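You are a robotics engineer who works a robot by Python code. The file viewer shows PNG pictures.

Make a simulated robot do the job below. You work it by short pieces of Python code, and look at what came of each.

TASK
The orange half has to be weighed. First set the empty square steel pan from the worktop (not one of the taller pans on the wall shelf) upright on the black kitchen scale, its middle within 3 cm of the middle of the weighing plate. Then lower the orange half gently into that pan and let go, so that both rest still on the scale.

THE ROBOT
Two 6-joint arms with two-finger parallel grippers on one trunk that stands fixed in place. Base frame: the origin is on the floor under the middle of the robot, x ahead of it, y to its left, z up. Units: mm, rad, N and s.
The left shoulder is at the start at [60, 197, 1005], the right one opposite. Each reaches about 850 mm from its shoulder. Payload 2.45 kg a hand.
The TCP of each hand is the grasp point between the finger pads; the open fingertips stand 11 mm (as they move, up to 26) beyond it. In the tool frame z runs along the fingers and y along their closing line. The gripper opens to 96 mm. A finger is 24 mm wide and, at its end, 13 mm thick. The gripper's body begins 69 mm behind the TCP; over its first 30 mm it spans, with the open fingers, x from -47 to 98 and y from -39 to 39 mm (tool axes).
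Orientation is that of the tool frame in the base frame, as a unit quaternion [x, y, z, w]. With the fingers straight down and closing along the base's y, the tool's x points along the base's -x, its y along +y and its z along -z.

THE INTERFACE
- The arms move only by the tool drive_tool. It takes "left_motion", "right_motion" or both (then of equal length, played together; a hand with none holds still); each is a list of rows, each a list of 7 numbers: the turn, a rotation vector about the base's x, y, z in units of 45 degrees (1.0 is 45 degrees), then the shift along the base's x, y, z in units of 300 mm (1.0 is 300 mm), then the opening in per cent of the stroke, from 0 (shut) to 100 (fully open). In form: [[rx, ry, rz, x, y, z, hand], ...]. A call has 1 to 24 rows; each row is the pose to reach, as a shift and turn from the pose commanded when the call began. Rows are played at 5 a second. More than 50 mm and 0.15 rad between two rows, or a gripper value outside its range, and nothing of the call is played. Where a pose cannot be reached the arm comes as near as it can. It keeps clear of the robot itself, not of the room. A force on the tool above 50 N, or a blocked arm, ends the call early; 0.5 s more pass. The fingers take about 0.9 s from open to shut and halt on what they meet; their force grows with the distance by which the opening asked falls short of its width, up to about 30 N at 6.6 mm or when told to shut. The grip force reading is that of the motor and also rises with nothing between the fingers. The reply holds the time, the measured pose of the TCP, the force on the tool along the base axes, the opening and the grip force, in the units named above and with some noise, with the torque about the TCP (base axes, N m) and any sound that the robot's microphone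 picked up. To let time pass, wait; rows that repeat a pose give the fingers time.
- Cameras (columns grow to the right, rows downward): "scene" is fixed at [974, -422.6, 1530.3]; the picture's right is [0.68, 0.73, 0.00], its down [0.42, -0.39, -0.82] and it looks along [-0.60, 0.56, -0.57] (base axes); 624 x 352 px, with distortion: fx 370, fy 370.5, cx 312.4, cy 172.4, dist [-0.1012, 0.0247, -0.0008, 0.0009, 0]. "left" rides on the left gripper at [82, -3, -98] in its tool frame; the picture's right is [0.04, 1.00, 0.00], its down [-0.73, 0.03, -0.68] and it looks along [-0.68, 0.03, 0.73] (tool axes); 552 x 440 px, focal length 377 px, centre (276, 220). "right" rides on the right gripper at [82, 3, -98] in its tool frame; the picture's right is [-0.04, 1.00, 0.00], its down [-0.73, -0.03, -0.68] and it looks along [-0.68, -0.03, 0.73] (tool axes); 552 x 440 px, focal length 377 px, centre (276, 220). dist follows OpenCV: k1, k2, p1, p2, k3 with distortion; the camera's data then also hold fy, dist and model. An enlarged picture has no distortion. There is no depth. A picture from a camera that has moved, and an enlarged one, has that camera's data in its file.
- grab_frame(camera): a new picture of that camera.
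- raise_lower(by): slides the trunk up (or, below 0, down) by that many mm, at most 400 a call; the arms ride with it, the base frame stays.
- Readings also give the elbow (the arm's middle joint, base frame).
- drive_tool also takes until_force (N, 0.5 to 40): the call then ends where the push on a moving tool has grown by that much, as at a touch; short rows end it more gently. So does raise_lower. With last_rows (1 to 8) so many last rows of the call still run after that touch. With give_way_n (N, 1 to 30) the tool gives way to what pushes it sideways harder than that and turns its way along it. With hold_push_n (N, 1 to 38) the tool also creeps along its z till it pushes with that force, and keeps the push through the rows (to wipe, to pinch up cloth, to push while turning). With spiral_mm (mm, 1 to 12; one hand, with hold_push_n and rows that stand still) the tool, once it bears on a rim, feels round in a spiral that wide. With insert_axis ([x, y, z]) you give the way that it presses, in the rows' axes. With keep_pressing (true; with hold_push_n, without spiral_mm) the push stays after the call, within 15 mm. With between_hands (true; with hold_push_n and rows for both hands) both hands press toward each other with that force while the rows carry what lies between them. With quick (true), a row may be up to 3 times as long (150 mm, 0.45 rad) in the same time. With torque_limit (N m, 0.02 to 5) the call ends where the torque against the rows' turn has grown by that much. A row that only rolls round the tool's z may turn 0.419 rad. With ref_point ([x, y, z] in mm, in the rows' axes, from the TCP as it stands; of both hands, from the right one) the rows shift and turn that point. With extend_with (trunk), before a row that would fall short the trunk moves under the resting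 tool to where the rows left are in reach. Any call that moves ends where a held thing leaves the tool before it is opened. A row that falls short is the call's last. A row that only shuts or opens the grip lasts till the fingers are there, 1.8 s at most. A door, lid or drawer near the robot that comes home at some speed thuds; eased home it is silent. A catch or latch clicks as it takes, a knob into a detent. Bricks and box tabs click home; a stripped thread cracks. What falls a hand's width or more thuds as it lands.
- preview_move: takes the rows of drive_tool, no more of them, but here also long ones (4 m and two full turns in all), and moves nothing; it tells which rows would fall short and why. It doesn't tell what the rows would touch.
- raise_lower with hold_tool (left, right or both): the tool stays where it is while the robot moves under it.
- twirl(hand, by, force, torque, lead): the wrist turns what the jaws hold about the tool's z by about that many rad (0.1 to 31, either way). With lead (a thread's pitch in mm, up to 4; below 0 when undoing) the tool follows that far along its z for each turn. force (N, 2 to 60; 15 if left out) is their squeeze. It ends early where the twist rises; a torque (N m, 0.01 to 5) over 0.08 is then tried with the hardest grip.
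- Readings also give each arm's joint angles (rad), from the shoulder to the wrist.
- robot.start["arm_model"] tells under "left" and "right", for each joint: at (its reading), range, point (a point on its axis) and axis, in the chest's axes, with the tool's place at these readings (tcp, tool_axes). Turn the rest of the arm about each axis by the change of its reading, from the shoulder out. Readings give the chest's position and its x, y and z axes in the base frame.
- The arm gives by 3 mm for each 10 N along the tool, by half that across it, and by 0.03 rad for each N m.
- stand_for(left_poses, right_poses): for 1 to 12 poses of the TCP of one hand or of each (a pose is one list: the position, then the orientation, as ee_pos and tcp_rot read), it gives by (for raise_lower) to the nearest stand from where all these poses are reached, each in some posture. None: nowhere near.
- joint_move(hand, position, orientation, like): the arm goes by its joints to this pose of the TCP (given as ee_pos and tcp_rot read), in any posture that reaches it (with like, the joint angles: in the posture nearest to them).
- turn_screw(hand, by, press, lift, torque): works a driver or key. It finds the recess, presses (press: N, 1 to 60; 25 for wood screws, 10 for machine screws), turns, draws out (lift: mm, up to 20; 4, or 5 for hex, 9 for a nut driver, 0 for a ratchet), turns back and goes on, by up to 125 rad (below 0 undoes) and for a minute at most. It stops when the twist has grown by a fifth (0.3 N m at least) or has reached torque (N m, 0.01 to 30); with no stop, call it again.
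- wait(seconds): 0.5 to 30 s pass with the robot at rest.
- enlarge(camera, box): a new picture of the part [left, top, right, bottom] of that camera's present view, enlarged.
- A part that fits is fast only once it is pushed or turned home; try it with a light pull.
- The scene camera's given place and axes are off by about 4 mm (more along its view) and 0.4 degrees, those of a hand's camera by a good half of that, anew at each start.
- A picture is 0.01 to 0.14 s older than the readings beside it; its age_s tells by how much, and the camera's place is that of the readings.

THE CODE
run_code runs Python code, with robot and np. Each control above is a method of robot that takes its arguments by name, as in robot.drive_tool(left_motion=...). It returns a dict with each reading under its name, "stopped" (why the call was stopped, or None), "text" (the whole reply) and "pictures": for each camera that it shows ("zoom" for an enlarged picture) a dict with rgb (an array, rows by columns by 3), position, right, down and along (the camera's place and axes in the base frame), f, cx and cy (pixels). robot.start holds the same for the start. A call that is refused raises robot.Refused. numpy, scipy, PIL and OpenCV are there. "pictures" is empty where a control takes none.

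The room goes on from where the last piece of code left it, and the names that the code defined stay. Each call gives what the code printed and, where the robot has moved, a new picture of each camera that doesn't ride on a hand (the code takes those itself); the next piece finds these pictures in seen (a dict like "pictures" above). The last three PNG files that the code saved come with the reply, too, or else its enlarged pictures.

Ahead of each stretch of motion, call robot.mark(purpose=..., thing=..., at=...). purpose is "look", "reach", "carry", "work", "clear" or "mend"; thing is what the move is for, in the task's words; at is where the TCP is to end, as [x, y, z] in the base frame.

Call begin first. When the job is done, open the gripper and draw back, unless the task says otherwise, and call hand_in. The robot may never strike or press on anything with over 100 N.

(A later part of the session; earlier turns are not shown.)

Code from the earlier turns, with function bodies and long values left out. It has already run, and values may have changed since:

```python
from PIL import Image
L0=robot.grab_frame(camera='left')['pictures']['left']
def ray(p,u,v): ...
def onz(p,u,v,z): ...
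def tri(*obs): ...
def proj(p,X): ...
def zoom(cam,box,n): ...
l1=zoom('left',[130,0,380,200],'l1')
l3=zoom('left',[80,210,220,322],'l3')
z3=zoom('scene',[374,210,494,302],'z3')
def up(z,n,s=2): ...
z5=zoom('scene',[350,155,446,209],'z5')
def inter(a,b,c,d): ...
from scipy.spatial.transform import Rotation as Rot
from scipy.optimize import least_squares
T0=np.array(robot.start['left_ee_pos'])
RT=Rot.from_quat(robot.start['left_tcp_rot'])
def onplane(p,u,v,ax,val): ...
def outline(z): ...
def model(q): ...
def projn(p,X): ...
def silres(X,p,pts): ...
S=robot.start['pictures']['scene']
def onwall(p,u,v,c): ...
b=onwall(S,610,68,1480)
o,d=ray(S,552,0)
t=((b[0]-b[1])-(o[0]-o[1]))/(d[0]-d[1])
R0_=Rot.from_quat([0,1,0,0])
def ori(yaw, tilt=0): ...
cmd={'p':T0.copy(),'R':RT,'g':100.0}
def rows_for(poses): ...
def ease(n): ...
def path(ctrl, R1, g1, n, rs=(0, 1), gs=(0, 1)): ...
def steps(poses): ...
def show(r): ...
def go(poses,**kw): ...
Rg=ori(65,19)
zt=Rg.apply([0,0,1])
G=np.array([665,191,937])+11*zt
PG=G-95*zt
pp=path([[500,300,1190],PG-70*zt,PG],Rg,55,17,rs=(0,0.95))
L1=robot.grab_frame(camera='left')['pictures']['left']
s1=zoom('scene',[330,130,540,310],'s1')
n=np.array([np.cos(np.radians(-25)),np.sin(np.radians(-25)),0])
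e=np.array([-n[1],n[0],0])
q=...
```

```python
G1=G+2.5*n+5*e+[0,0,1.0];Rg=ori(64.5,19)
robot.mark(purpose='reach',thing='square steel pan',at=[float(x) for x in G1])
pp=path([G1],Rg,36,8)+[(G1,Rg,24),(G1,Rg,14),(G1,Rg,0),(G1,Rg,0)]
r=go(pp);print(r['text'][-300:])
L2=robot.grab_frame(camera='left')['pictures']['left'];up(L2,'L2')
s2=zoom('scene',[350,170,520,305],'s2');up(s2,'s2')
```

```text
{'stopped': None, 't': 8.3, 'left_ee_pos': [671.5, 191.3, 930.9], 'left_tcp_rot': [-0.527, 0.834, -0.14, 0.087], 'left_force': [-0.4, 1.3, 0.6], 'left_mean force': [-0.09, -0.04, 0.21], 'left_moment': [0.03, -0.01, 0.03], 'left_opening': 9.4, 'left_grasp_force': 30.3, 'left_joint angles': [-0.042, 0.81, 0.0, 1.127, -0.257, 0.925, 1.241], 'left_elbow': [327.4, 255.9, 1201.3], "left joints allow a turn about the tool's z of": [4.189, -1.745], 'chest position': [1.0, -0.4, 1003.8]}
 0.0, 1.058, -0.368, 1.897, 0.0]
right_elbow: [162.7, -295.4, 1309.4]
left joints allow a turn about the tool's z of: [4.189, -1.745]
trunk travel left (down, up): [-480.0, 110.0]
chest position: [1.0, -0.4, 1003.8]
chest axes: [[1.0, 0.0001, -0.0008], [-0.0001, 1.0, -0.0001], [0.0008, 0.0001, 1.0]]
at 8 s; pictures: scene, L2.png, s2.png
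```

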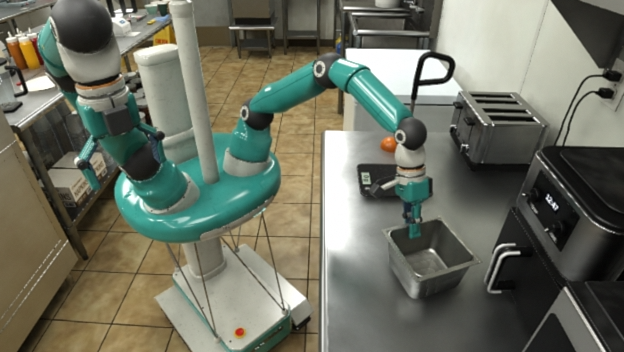

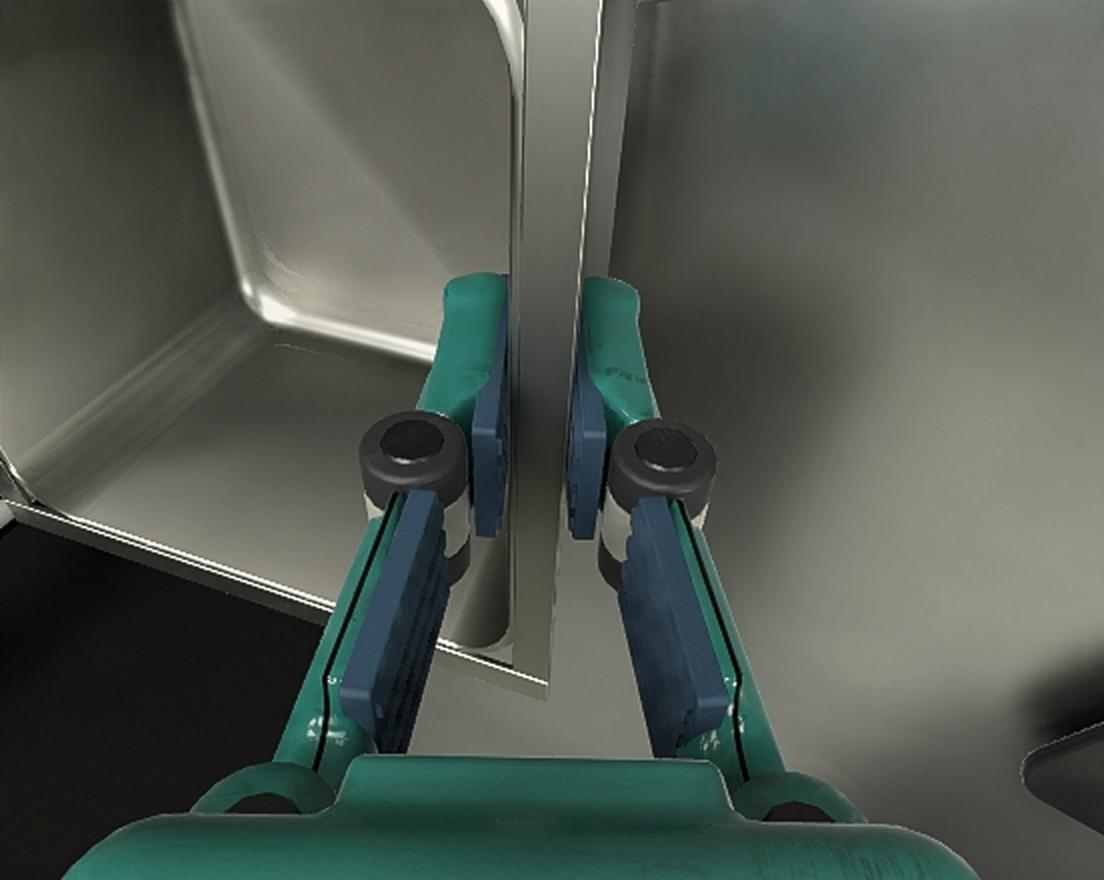

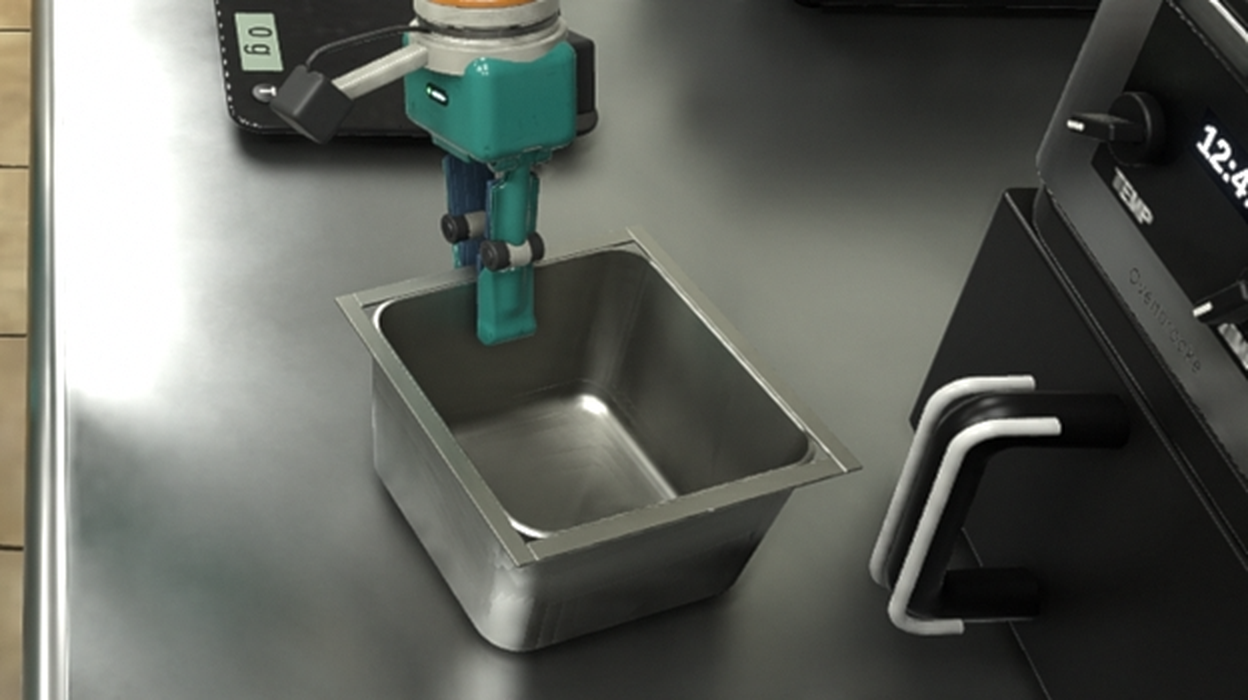

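```python
Rp=ori(45.3,19);PL=np.array([425.5,455.5,946.])
robot.mark(purpose='carry',thing='square steel pan',at=[float(x) for x in PL])
pp=path([G1+[0,0,115],PL+[40,-40,115],PL+[0,0,42]],Rp,0,18,rs=(0.1,0.9));print(steps(pp))
r=go(pp)
L3=robot.grab_frame(camera='left')['pictures']['left'];up(L3,'L3')
s3=zoom('scene',[335,105,475,210],'s3');up(s3,'s3')
```

```text
(np.float64(36.10896124426414), 0.03636878928451236)
{'stopped': 'stopped in row 9 (left hand): the held thing left the tool; the commanded pose is now the measured one', 't': 10.4, 'left_ee_pos': [564.1, 305.3, 1028.6], 'left_tcp_rot': [-0.456, 0.874, -0.147, 0.079], 'left_force': [-0.6, 0.6, 0.9], 'left_moment': [-0.01, -0.04, -0.01], 'left_opening': 0.0, 'left_grasp_force': 24.3, 'left_joint angles': [0.134, 0.396, 0.0, 1.381, -0.129, 1.072, 0.826], 'left_elbow': [219.1, 319.6, 1274.1], "left joints allow a turn about the tool's z of": [3.84, -2.094], 'chest position': [0.3, -0.3, 1003.8]}
at 10 s; pictures: scene, L3.png, s3.png
```

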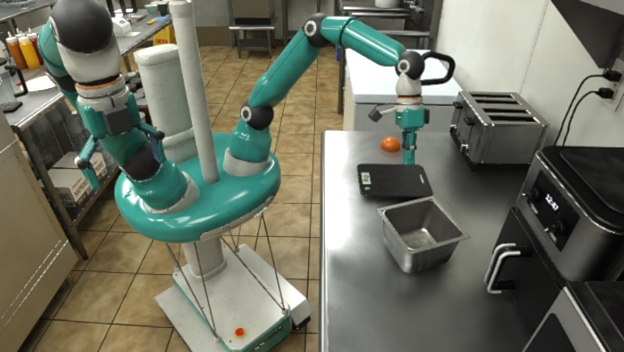

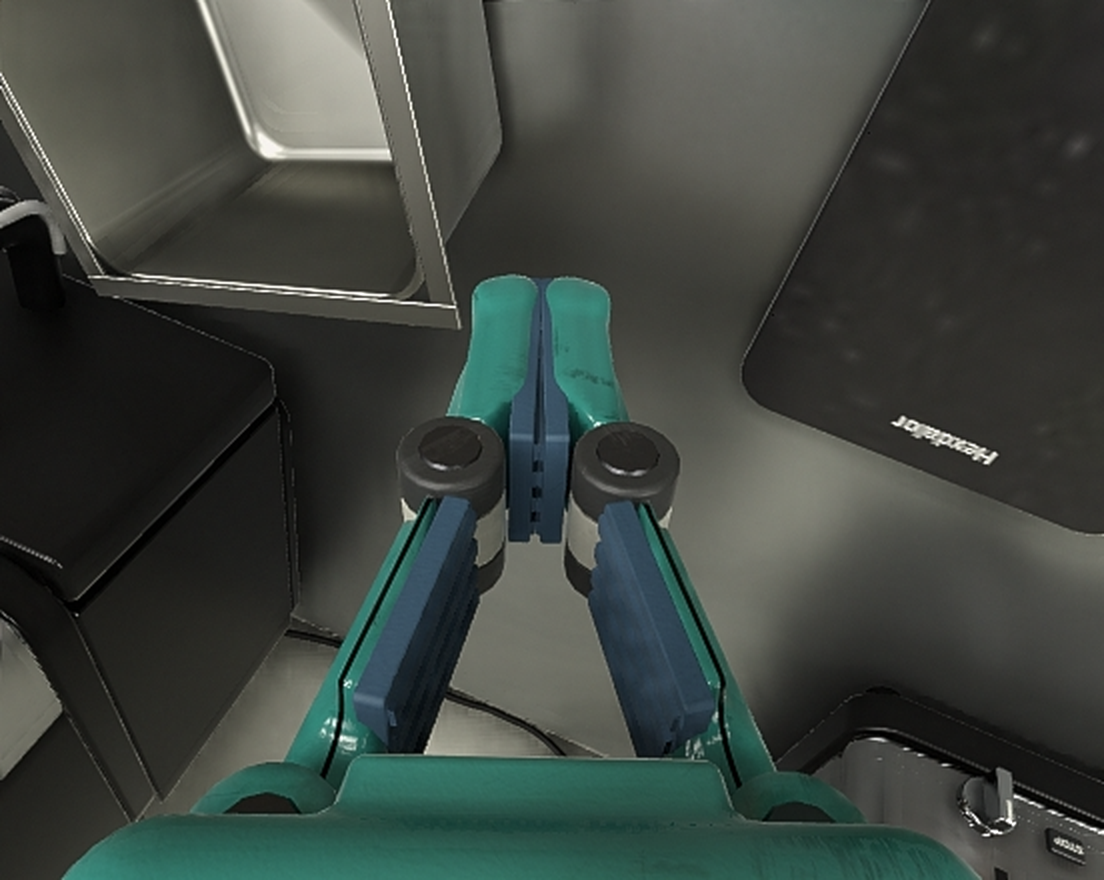

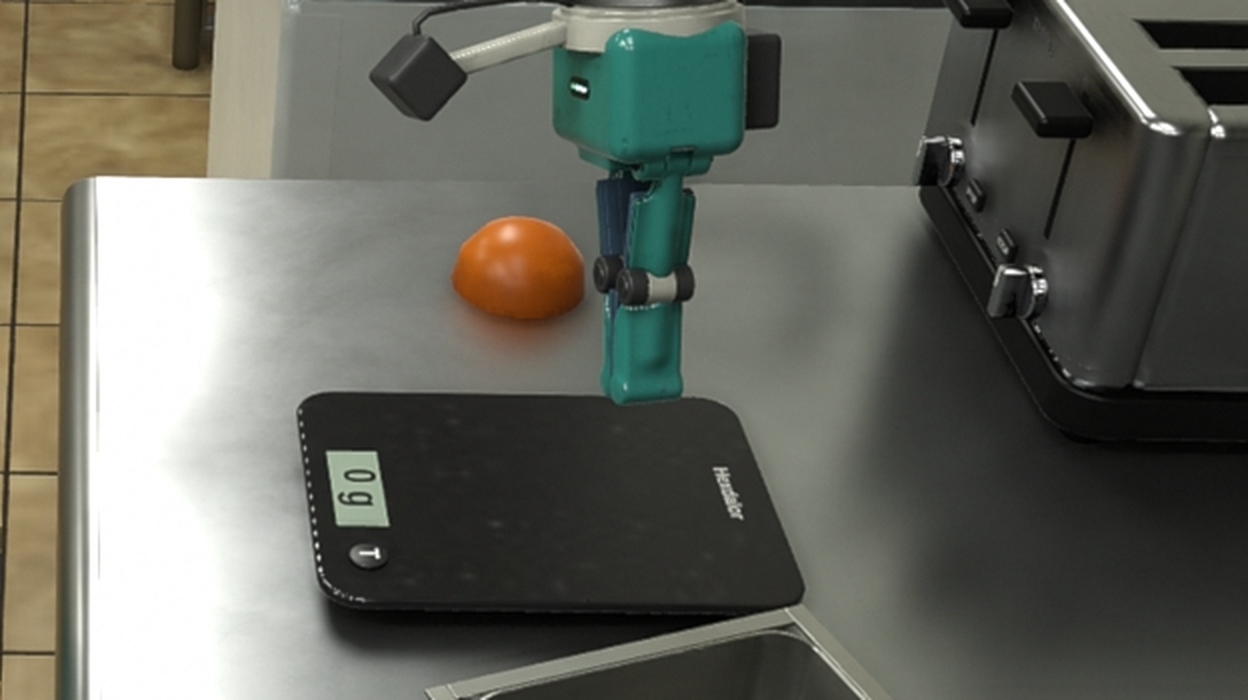

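```python
print(r['text'])
for p_,_,_ in pp[:10]: print(p_-G1)
s4=zoom('scene',[364,188,484,280],'s4');up(s4,'s4')
l4=zoom('left',[190,120,360,290],'l4');up(l4,'l4')
Image.fromarray(L2['rgb'][110:310,160:380]).resize((1100,1000),Image.LANCZOS).save('L2c.png')
```

```text
t: 10.4
left_ee_pos: [564.1, 305.3, 1028.6]
left_tcp_rot: [-0.456, 0.874, -0.147, 0.079]
left_force: [-0.6, 0.6, 0.9]
left_moment: [-0.01, -0.04, -0.01]
left_opening: 0.0
left_grasp_force: 24.3
left_joint angles: [0.134, 0.396, 0.0, 1.381, -0.129, 1.072, 0.826]
left_elbow: [219.1, 319.6, 1274.1]
right_ee_pos: [422.6, -308.3, 1209.4]
right_tcp_rot: [-0.001, 1.0, 0.0, 0.001]
right_force: [0.6, 0.4, -0.5]
right_moment: [0.03, -0.02, -0.01]
right_opening: 95.9
right_grasp_force: 0.1
right_joint angles: [-0.115, 0.206, 0.0, 1.061, -0.367, 1.895, 0.002]
right_elbow: [162.7, -295.4, 1309.4]
left joints allow a turn about the tool's z of: [3.84, -2.094]
trunk travel left (down, up): [-480.0, 110.0]
chest position: [0.3, -0.3, 1003.8]
chest axes: [[1.0, 0.0001, 0.0001], [-0.0001, 1.0, -0.0002], [-0.0001, 0.0002, 1.0]]
stopped in row 9 (left hand): the held thing left the tool; the commanded pose is now the measured one
[-0.1  0.1  3.2]
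[-0.8  0.9 12.5]
[-4.2  4.5 26.9]
[-12.   12.9  44.2]
[-25.2  27.   61. ]
[-42.8  45.9  75.6]
[-63.7  68.4  87.2]
[-86.9  93.2  95.7]
[-111.3  119.2  101.2]
[-136.   145.5  103.6]
at 10 s; pictures: s4.png, l4.png, L2c.png
```

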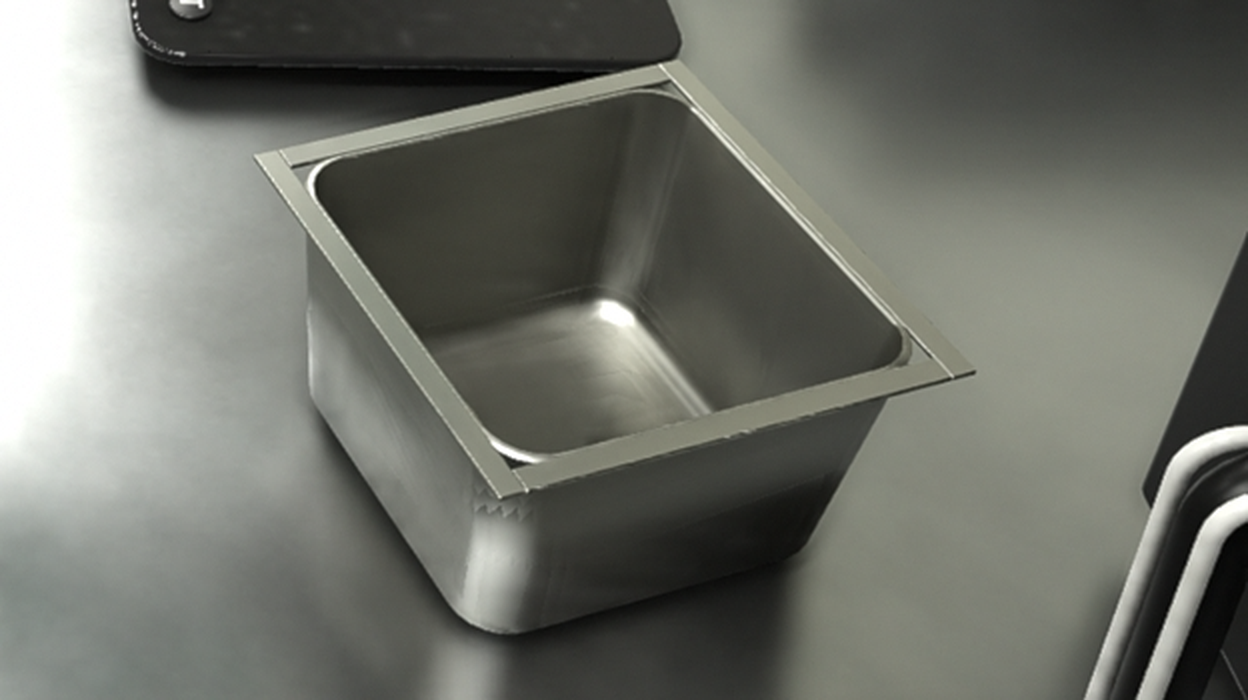

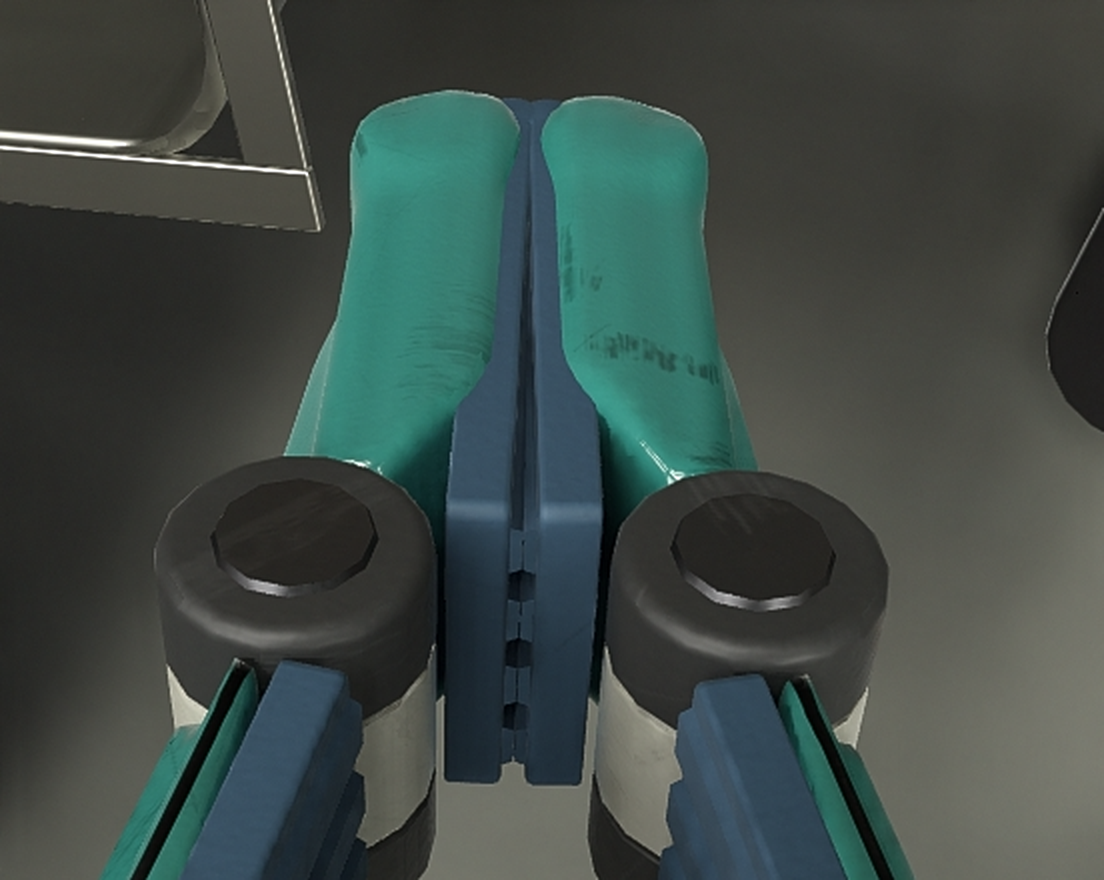

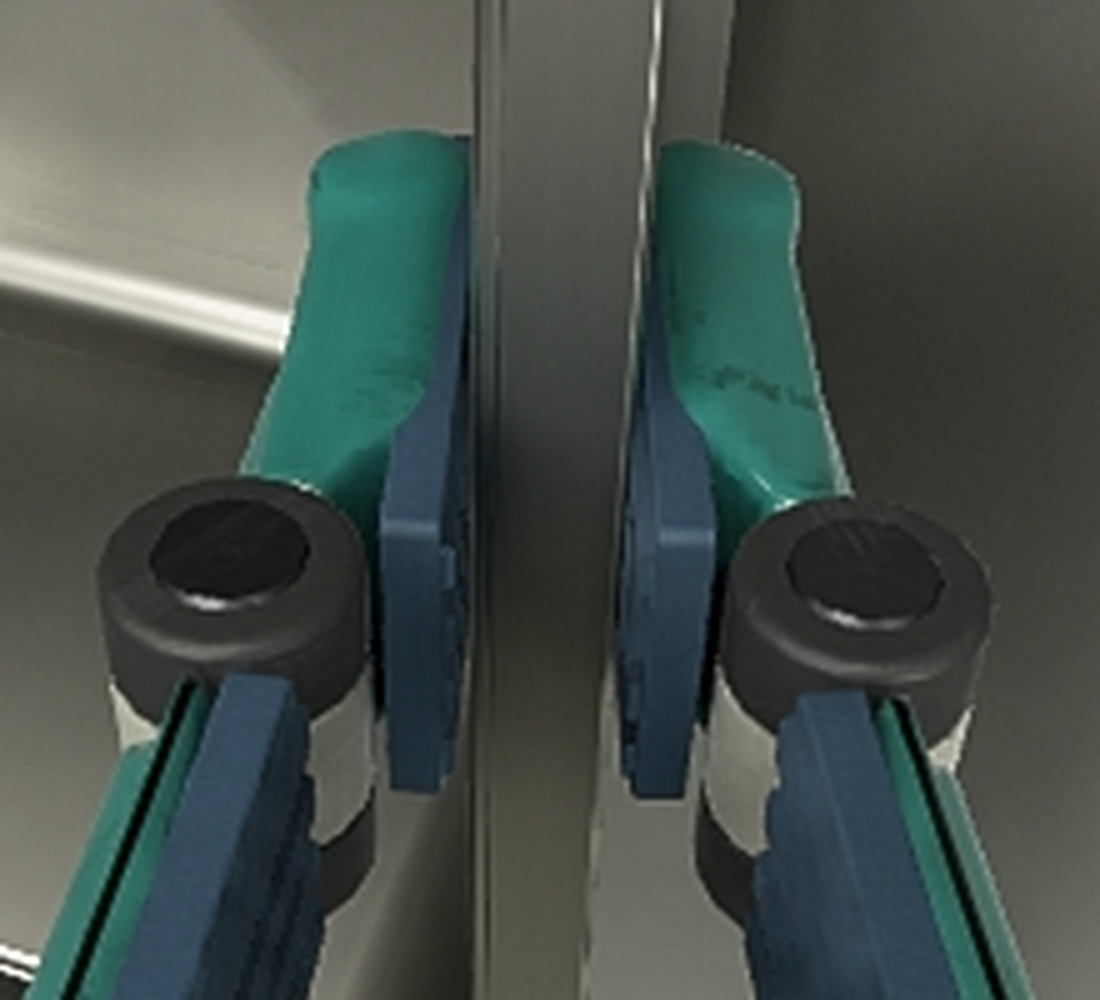

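```python
T3=np.array(r['left_ee_pos']);R3=Rot.from_quat(r['left_tcp_rot'])
def tplane(p,T,R,u,v,ax,val):
    o,d=ray(p,u,v);o=R.inv().apply(o-T);d=R.inv().apply(d);return o+d*(val-o[ax])/d[ax]
for nm,a in [('tip',(542,279)),('pad top L',(531,434)),('pad top R',(546,434)),('knuckle L in',(503,462)),('knuckle R in',(572,464)),('prox L low',(474,503)),('prox R low',(605,507)),('prox L up',(387,697)),('prox R up',(682,701)),('palm',(535,757))]:
    print(nm,tplane(L3,T3,R3,a[0]/2,a[1]/2,0,11))
for nm,a in [('prox L far low',(477,600)),('prox R far low',(590,600)),('prox L far up',(425,752)),('prox R far up',(637,755))]:
    print(nm,tplane(L3,T3,R3,a[0]/2,a[1]/2,0,-11))
P=[onz(s4,a[0]/2,a[1]/2,938.5) for a in [(254,156),(677,60),(975,372),(500,497)]];print(P,np.mean(P,0))
Bq=onz(L3,461/2,328/2,938.5);Cq=onz(L3,98/2,295/2,938.5);Aq=onz(L3,385/2,1,938.5);print(Bq,Cq,Aq)
print(np.degrees(np.arctan2(*(Bq-Aq)[[1,0]])),np.degrees(np.arctan2(*(Cq-Bq)[[1,0]])),np.linalg.norm(Cq-Bq))
print([np.degrees(np.arctan2(*(P[(i+1)%4]-P[i])[[1,0]])) for i in range(4)])
print('foot',onz(L3,484/2,2,852),onz(L3,501/2,140/2,852))
print('scale',[onz(L3,a[0]/2,a[1]/2,862) for a in [(930,2),(752,348),(765,407),(1070,529)]])
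print('logo r',tri((L3,895/2,421/2),(L1,1048/2,627/2),(l1,319,355)))
```

```text
tip [11.  -2.5 20.8]
pad top L [ 11.   -3.6 -20.5]
pad top R [ 11.   -1.6 -20.4]
knuckle L in [ 11.   -7.3 -26.2]
knuckle R in [ 11.    1.9 -26.2]
prox L low [ 11.  -10.5 -33.7]
prox R low [ 11.    6.  -33.7]
prox L up [ 11.  -17.2 -60. ]
prox R up [ 11.   12.4 -59.8]
palm [ 11.   -2.4 -65.8]
prox L far low [-11.  -10.8 -32.7]
prox R far low [-11.    5.8 -32.2]
prox L far up [-11.  -15.6 -55.4]
prox R far up [-11.   10.8 -55.3]
[array([574.1, 167.4, 938.5]), array([642.6, 315.6, 938.5]), array([787.2, 247.7, 938.5]), array([717.9, 100.3, 938.5])] [680.5 207.7 938.5]
[646.9 318.9 938.5] [789.1 251.2 938.5] [607.9 234.6 938.5]
65.14849406011453 -25.461166800198285 157.46609365517867
[np.float64(65.21669852967736), np.float64(-25.150058356730327), np.float64(-115.17441077203557), np.float64(155.00650115129255)]
foot [627.8 244.2 852. ] [649.1 285.2 852. ]
scale [array([502.8, 308.8, 862. ]), array([592.2, 398.7, 862. ]), array([598.4, 427.6, 862. ]), array([506.5, 520.7, 862. ])]
logo r (array([553.1, 450. , 860.9]), [0.15634495711690052, 2.6835719828310935, 2.554727449352653])
at 10 s; pictures: none, as the robot has not moved
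```

```python
from math import comb
def bez(C,m=200):
    C=np.array(C,float);k=len(C)-1;t=np.linspace(0,1,m)
    return sum(comb(k,i)*((1-t)**(k-i)*t**i)[:,None]*C[i] for i in range(k+1))
def along(B,R1,g1,n_,rs=(0,1),gs=(0,1)):
    L=np.r_[0,np.cumsum(np.linalg.norm(np.diff(B,axis=0),axis=1))];L=L/L[-1]
    rv=(R1*cmd['R'].inv()).as_rotvec();out=[]
    for s in ease(n_):
        p=np.array([np.interp(s,L,B[:,j]) for j in range(3)])
        a=np.clip((s-rs[0])/(rs[1]-rs[0]),0,1);b=np.clip((s-gs[0])/(gs[1]-gs[0]),0,1)
        out.append((p,Rot.from_rotvec(rv*a)*cmd['R'],cmd['g']+(g1-cmd['g'])*b))
    return out
Rg=ori(65,4.8);zt=Rg.apply([0,0,1])
G2=np.array([619.1,242.4,938.5])+49*zt;H=G2-88*zt
B=np.vstack([bez([cmd['p'],H-45*zt,H]),bez([H,G2])])
pp=along(B,Rg,42,14,rs=(0,0.5),gs=(0,0.15));print(G2,steps(pp))
robot.mark(purpose='mend',thing='square steel pan',at=[float(x) for x in G2])
r=go(pp)
L4=robot.grab_frame(camera='left')['pictures']['left'];up(L4,'L4')
s5=zoom('scene',[335,160,505,290],'s5');up(s5,'s5')
```

```text
[622.8 240.7 889.7] (np.float64(21.398008041049582), 0.06783057133228891)
{'stopped': None, 't': 13.8, 'left_ee_pos': [624.3, 242.6, 889.3], 'left_tcp_rot': [-0.538, 0.842, -0.034, 0.022], 'left_force': [0.4, 0.0, 0.3], 'left_moment': [0.03, 0.01, -0.02], 'left_opening': 40.1, 'left_grasp_force': 0.0, 'left_joint angles': [0.021, 0.831, 0.0, 1.152, -0.354, 1.101, 1.257], 'left_elbow': [333.0, 269.2, 1193.8], "left joints allow a turn about the tool's z of": [4.189, -1.745], 'chest position': [1.0, -0.5, 1003.8]}
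at 14 s; pictures: scene, L4.png, s5.png
```

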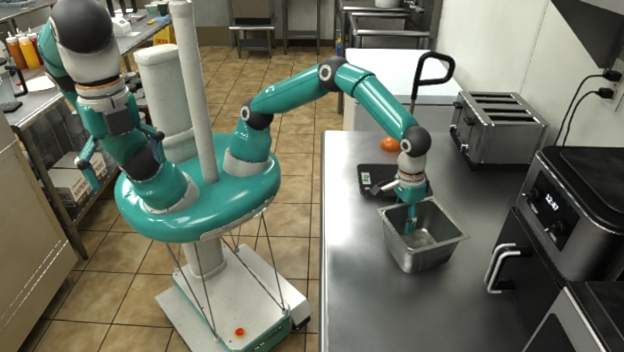

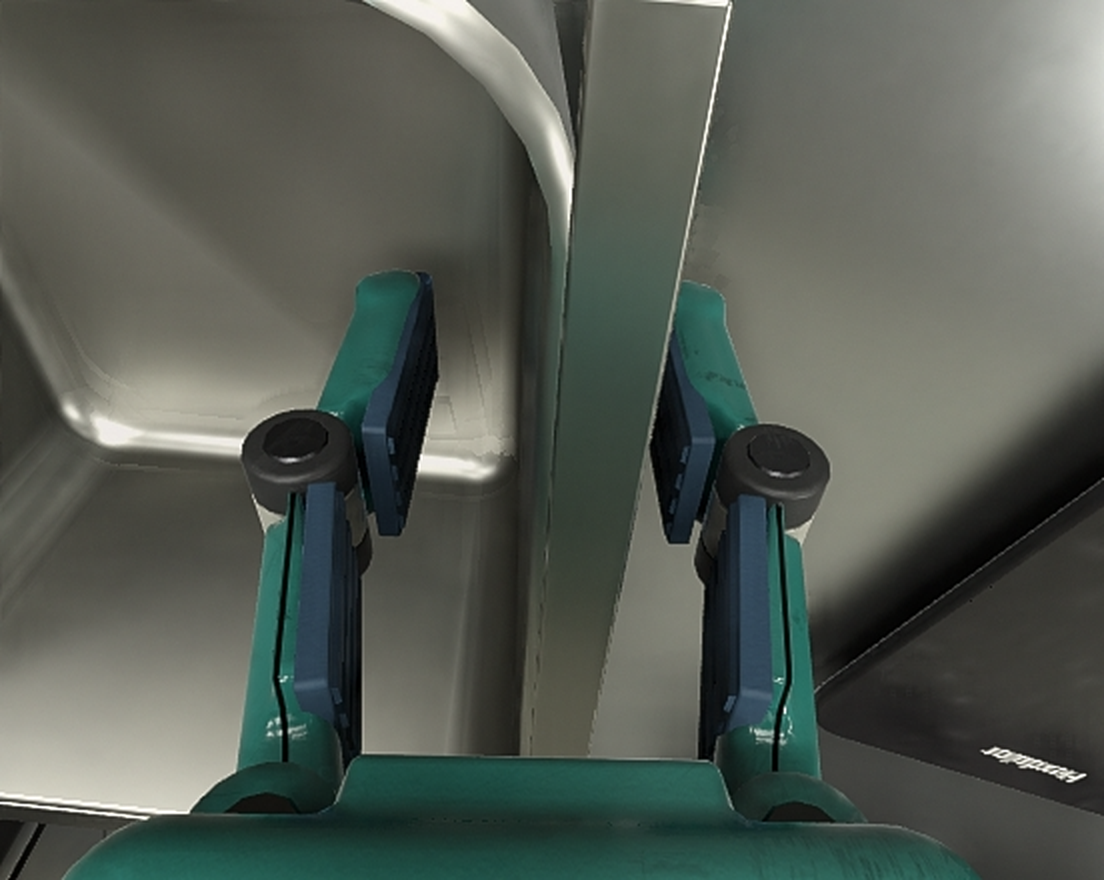

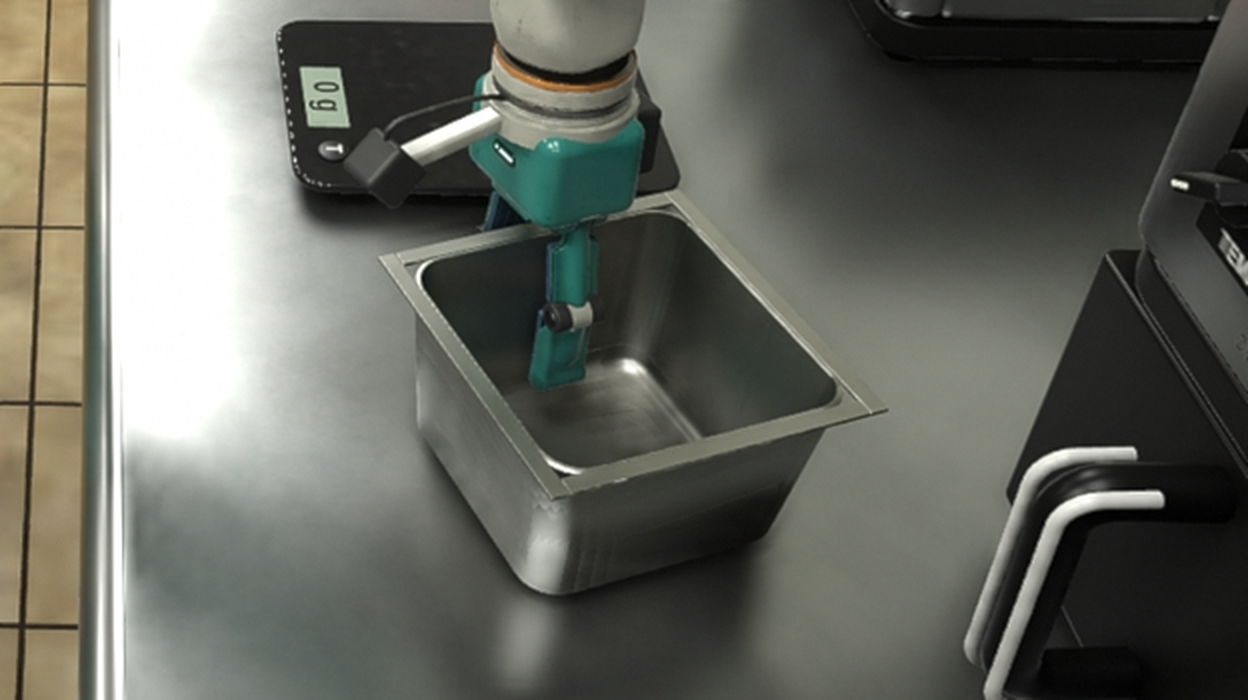

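```python
r=go([(G2,Rg,g) for g in (26,14,0,0,0)])
L5=robot.grab_frame(camera='left')['pictures']['left'];up(L5,'L5')
s6=zoom('scene',[335,160,505,290],'s6');up(s6,'s6')
rgrip=r
```

```text
{'stopped': None, 't': 16.0, 'left_ee_pos': [623.2, 241.4, 889.1], 'left_tcp_rot': [-0.537, 0.843, -0.033, 0.021], 'left_force': [0.9, -0.5, 0.2], 'left_mean force': [0.04, 0.04, -0.14], 'left_moment': [0.02, 0.02, -0.08], 'left_opening': 3.1, 'left_grasp_force': 27.0, 'left_joint angles': [0.021, 0.833, 0.0, 1.145, -0.353, 1.107, 1.251], 'left_elbow': [331.3, 270.3, 1193.3], "left joints allow a turn about the tool's z of": [4.189, -1.745], 'chest position': [1.0, -0.5, 1003.8]}
at 16 s; pictures: scene, L5.png, s6.png
```

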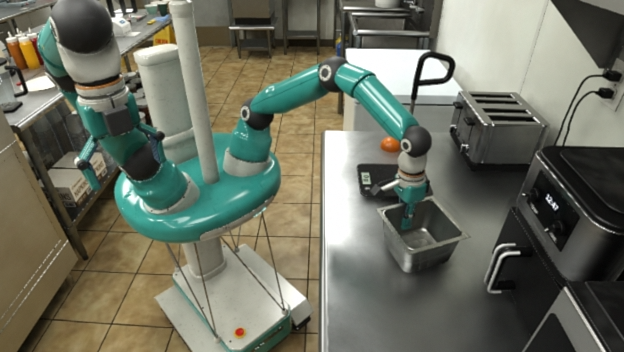

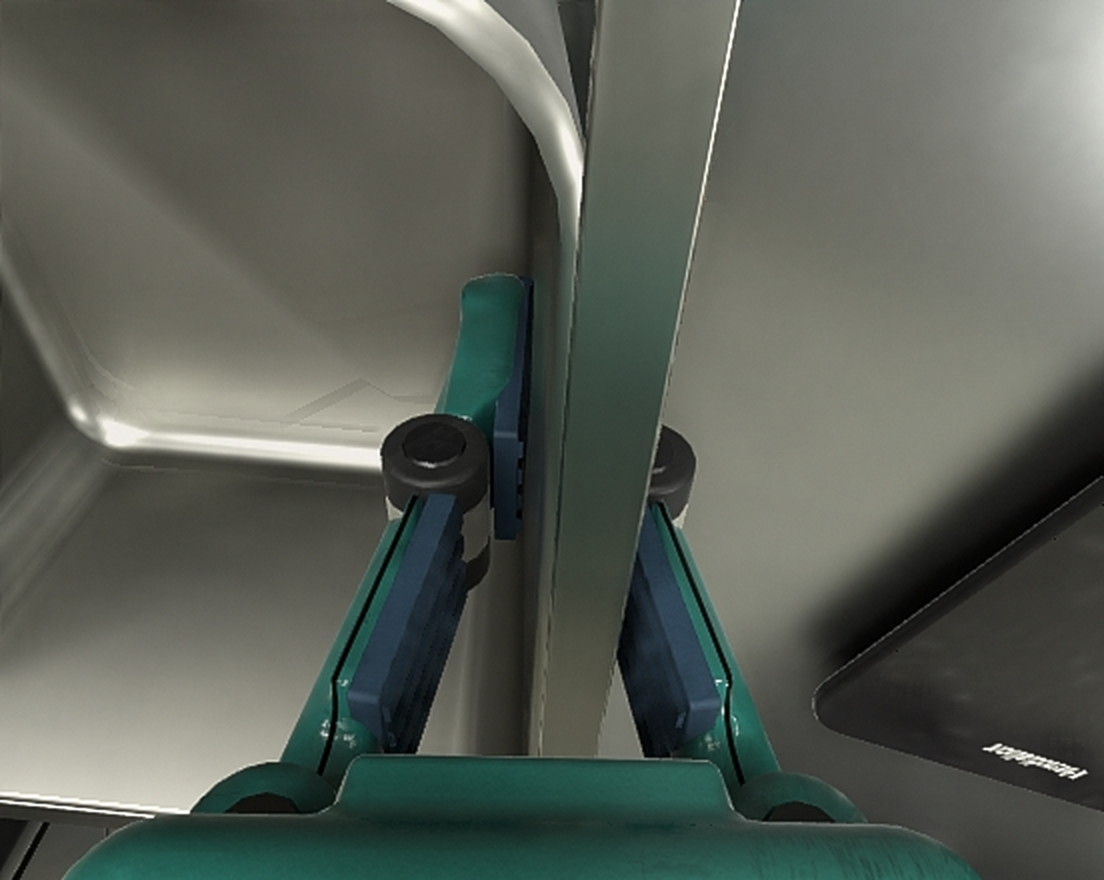

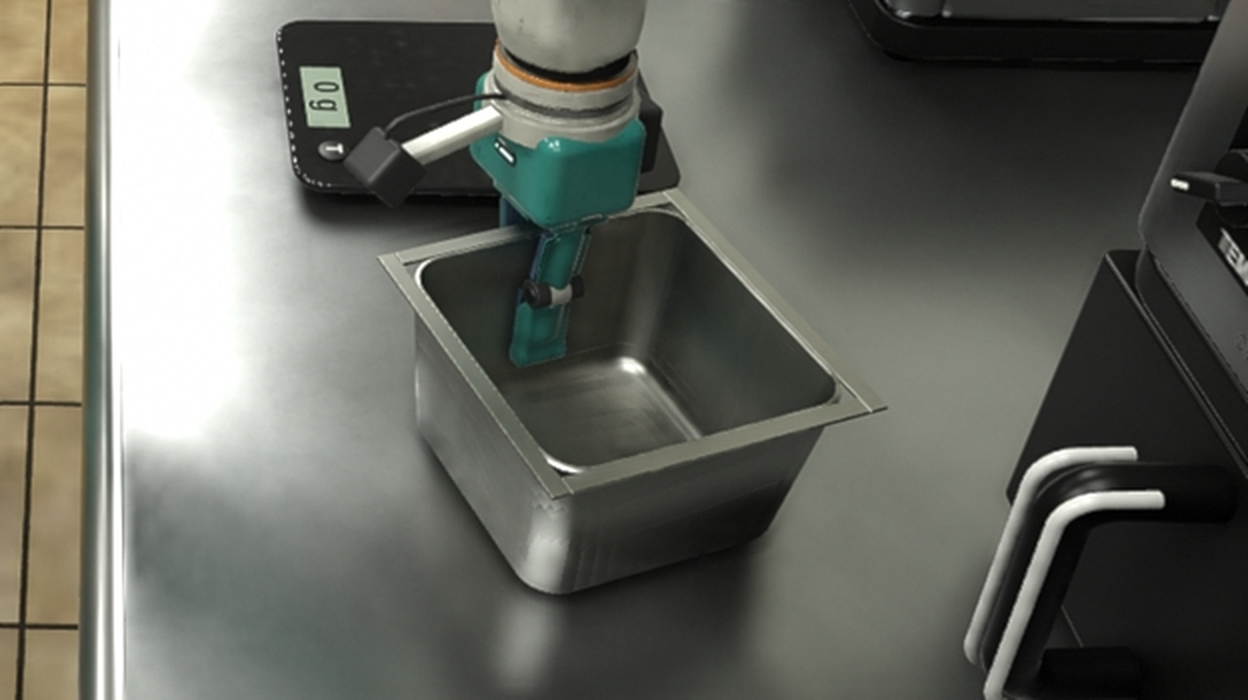

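```python
Rp=ori(45.3,4.8);PL=np.array([430.5,450.5,906.])
robot.mark(purpose='carry',thing='square steel pan',at=[float(x) for x in PL])
pp=along(bez([G2,G2+[0,0,28]]),Rg,0,6)
r=go(pp)
L6=robot.grab_frame(camera='left')['pictures']['left'];up(L6,'L6')
s7=zoom('scene',[335,160,505,290],'s7');up(s7,'s7')
```

```text
{'stopped': None, 't': 17.6, 'left_ee_pos': [625.2, 241.4, 917.6], 'left_tcp_rot': [-0.538, 0.842, -0.033, 0.023], 'left_force': [0.3, -0.4, -4.6], 'left_moment': [0.11, 0.23, 0.01], 'left_opening': 3.1, 'left_grasp_force': 27.1, 'left_joint angles': [0.003, 0.806, 0.0, 1.105, -0.346, 1.173, 1.248], 'left_elbow': [326.8, 267.6, 1200.3], "left joints allow a turn about the tool's z of": [4.189, -1.745], 'chest position': [0.5, -0.4, 1003.2]}
at 18 s; pictures: scene, L6.png, s7.png
```

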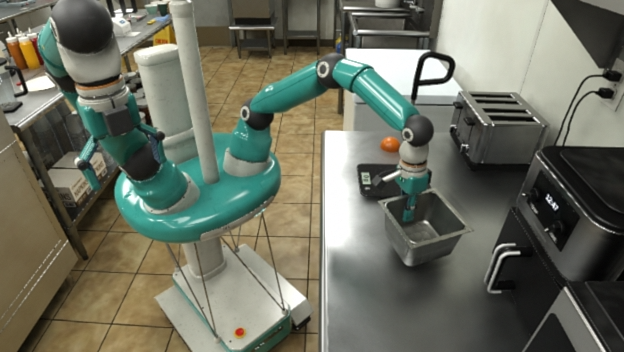

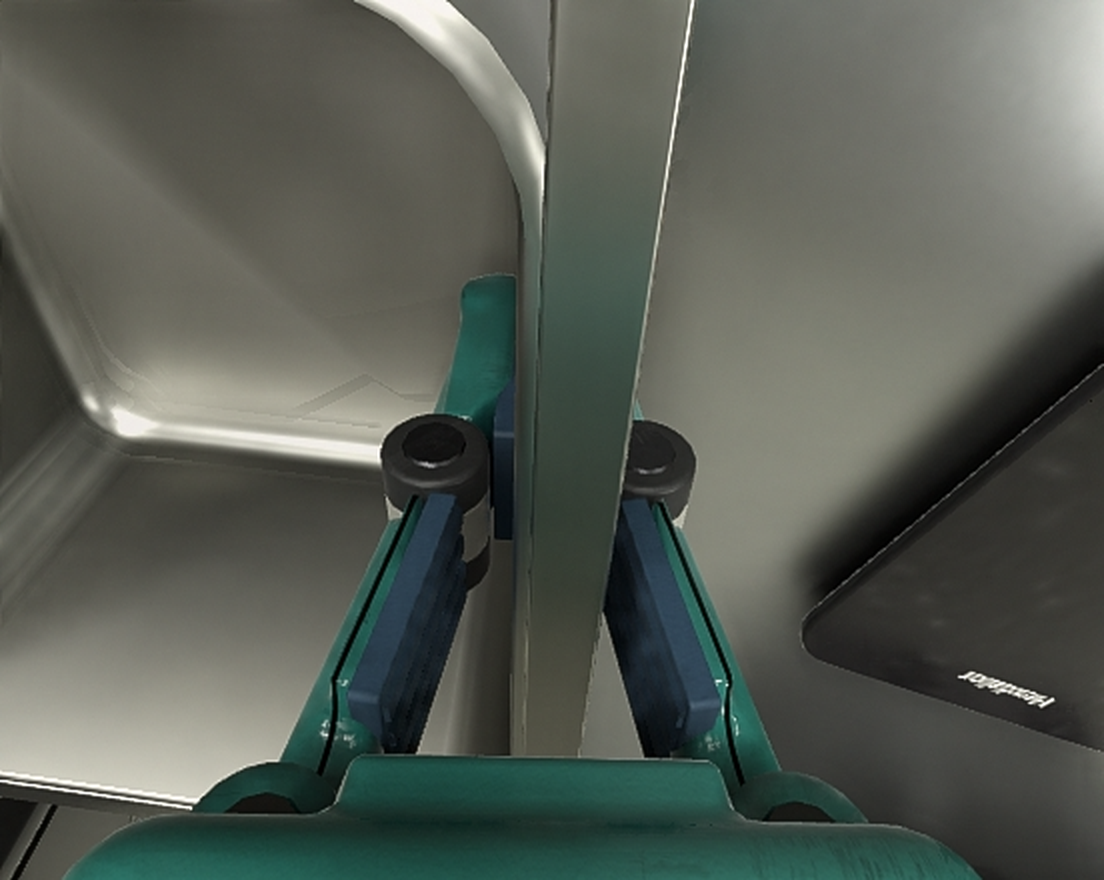

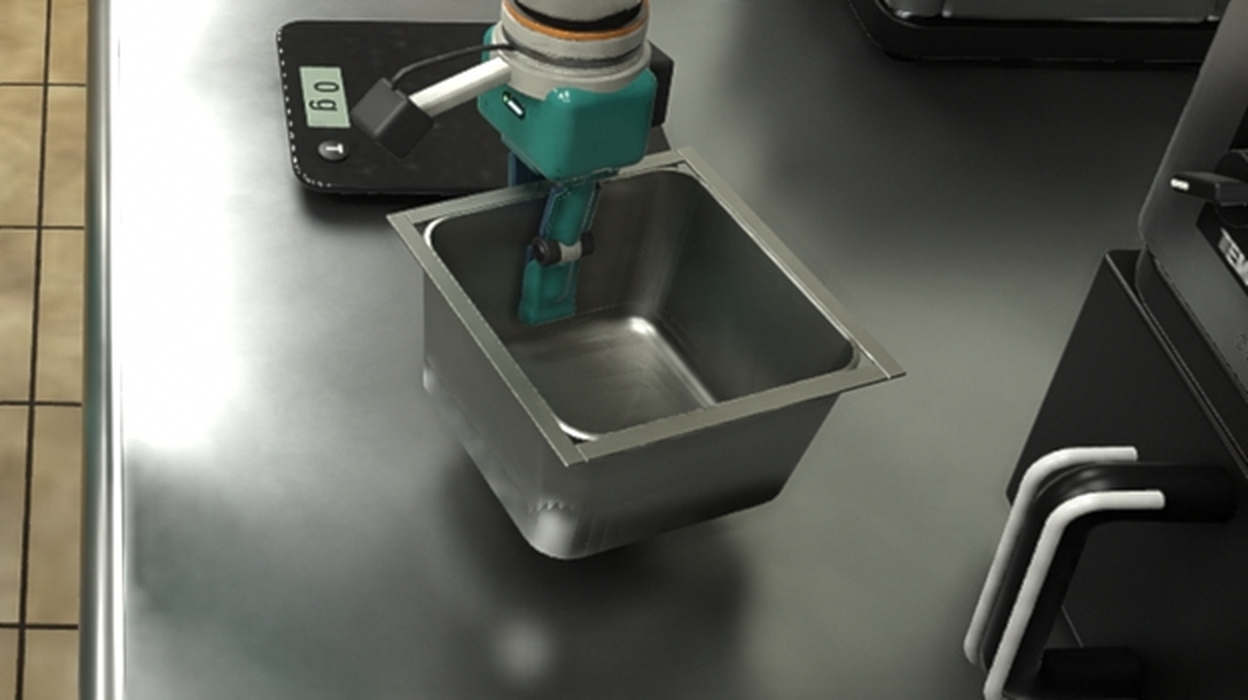

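```python
def fitrim(p,pts,q0,side=159.5):
    h=side/2;M=np.array([[-h,-h,0],[-h,h,0],[h,h,0],[h,-h,0]])
    def res(q):
        X=Rot.from_euler('ZYX',q[3:],degrees=True).apply(M)+q[:3]
        return np.concatenate([proj(p,x)-np.array(a)/2 for x,a in zip(X,pts)])
    f=least_squares(res,q0);return f.x,np.abs(f.fun).max()
a6=[(377,256),(674,190),(887,407),(556,497)];a7=[(387,216),(690,148),(906,373),(568,465)]
print(fitrim(s6,a6,[680,208,938,-25,0,0]));print(fitrim(s7,a7,[680,208,965,-25,0,0]))
# flange and far edge in the tool frame before and after the lift
for Lx,rr,a,b in((L5,rgrip,(668,380),(100,797)),(L6,r,(636,380),(100,785))):
    T=np.array(rr['left_ee_pos']);R=Rot.from_quat(rr['left_tcp_rot'])
    print(tplane(Lx,T,R,a[0]/2,a[1]/2,2,-50))
print('logo',tri((L6,960/2,678/2),(L1,1048/2,627/2),(L3,895/2,421/2),(L5,983/2,748/2)))
```

```text
(array([683.2, 201. , 945.2, -24.9,  -0.9,   0.1]), np.float64(0.44085861827966255))
(array([685.9, 200.7, 969.1, -25.1,   1. ,   0.8]), np.float64(0.4064820487517977))
[ 44.7   6.4 -50. ]
[ 45.8   6.6 -50. ]
logo (array([554.7, 453.6, 858.1]), [0.8871464997827331, 1.8366753687068298, 1.5514291147210153, 1.6944231346357166])
at 18 s; pictures: none, as the robot has not moved
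```

```python
Rp=ori(45.3,6.5);PL=np.array([429,451,906.])
robot.mark(purpose='carry',thing='square steel pan',at=[float(x) for x in PL])
c=cmd['p']
pp=along(bez([c,c+[-5,5,55],PL+[12,-12,80],PL+[0,0,16]]),Rp,0,20,rs=(0.05,0.9));print(steps(pp))
r=go(pp)
L7=robot.grab_frame(camera='left')['pictures']['left'];up(L7,'L7')
s8=zoom('scene',[335,110,465,208],'s8');up(s8,'s8')
```

```text
(np.float64(24.582087969797772), 0.03175574559682326)
{'stopped': None, 't': 22.0, 'left_ee_pos': [429.3, 452.5, 922.8], 'left_tcp_rot': [-0.386, 0.921, -0.053, 0.021], 'left_force': [-0.3, 0.3, -3.4], 'left_moment': [0.17, 0.16, -0.01], 'left_opening': 3.1, 'left_grasp_force': 27.7, 'left_joint angles': [0.536, 0.305, 0.0, 1.689, -0.232, 0.953, 0.361], 'left_elbow': [177.3, 368.9, 1272.6], "left joints allow a turn about the tool's z of": [3.316, -2.618], 'chest position': [0.1, -0.3, 1003.2]}
at 22 s; pictures: scene, L7.png, s8.png
```

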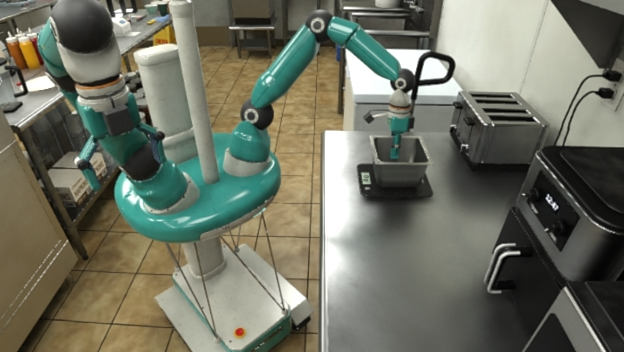

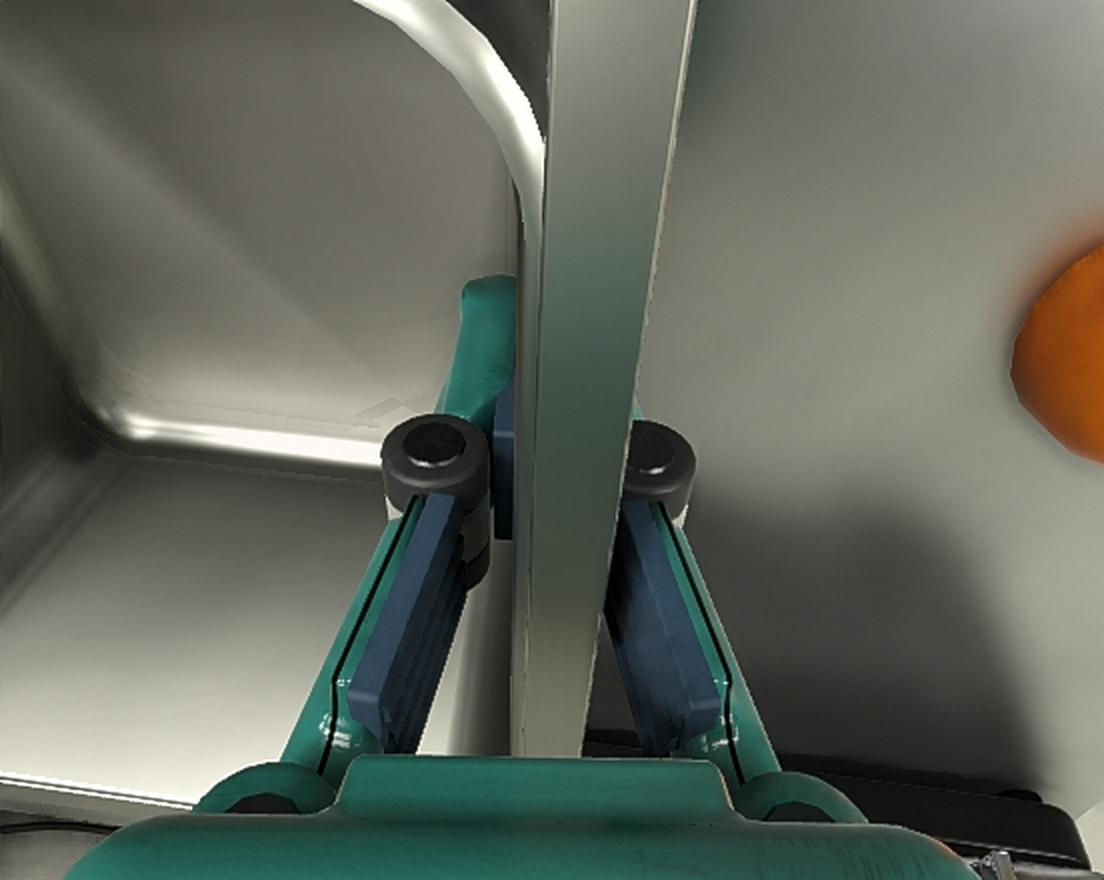

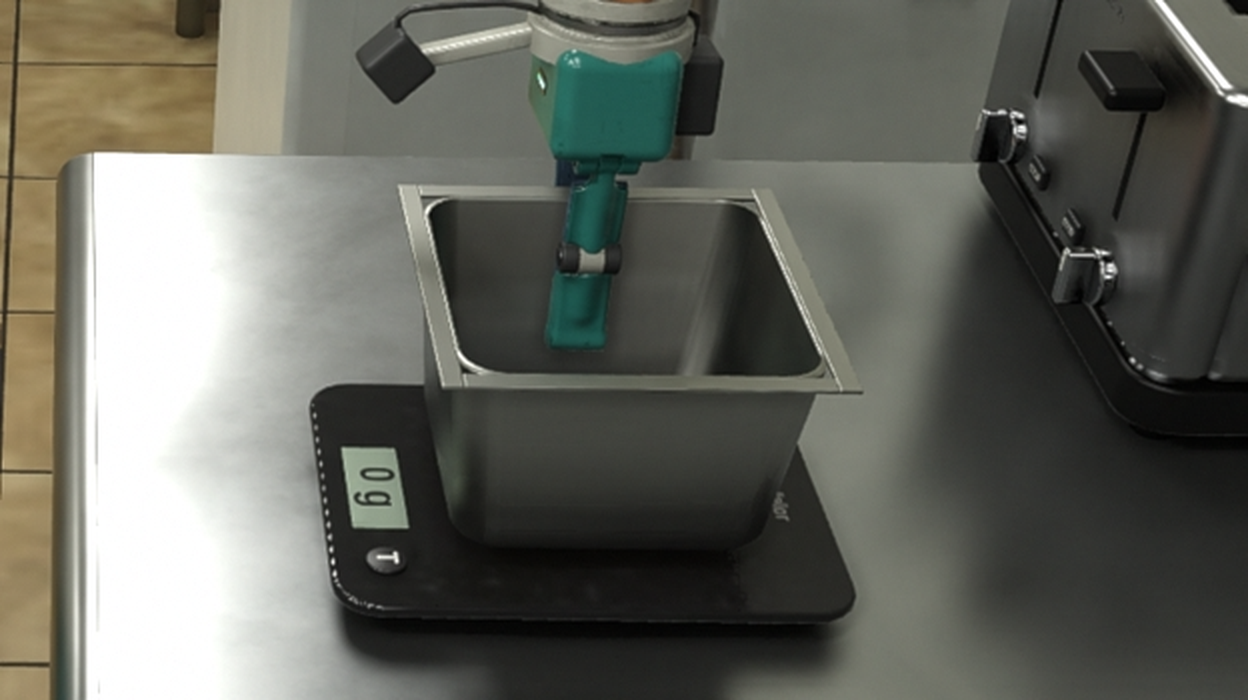

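```python
print(fitrim(s8,[(398,185),(769,190),(862,391),(442,388)],[476,404,972,-45,0,0]))
c=cmd['p']
pp=[(c-[0,0,d],Rp,0) for d in (3,7,10,12.5,14.5,16,17.5,19,20.5,22,23.5,25)]
r=go(pp,until_force=3.0)
s9=zoom('scene',[335,110,465,208],'s9');up(s9,'s9')
```

```text
(array([483.8, 381.2, 982.3, -44.4,  -0.3,   0.1]), np.float64(0.4032668651294955))
{'stopped': "stopped in row 7 (left hand): the force on the tool changed by as much as was asked; the commanded pose now lies on the row's line, as far along as the tool got", 't': 23.9, 'left_ee_pos': [430.3, 452.0, 906.6], 'left_tcp_rot': [-0.386, 0.92, -0.053, 0.023], 'left_force': [0.0, 0.1, -1.8], 'left_moment': [0.22, -0.05, 0.04], 'left_opening': 3.1, 'left_grasp_force': 28.1, 'left_joint angles': [0.545, 0.323, 0.0, 1.71, -0.234, 0.908, 0.361], 'left_elbow': [177.7, 367.0, 1267.0], "left joints allow a turn about the tool's z of": [3.316, -2.618], 'chest position': [0.8, -0.1, 1003.9]}
at 24 s; pictures: scene, s9.png
```

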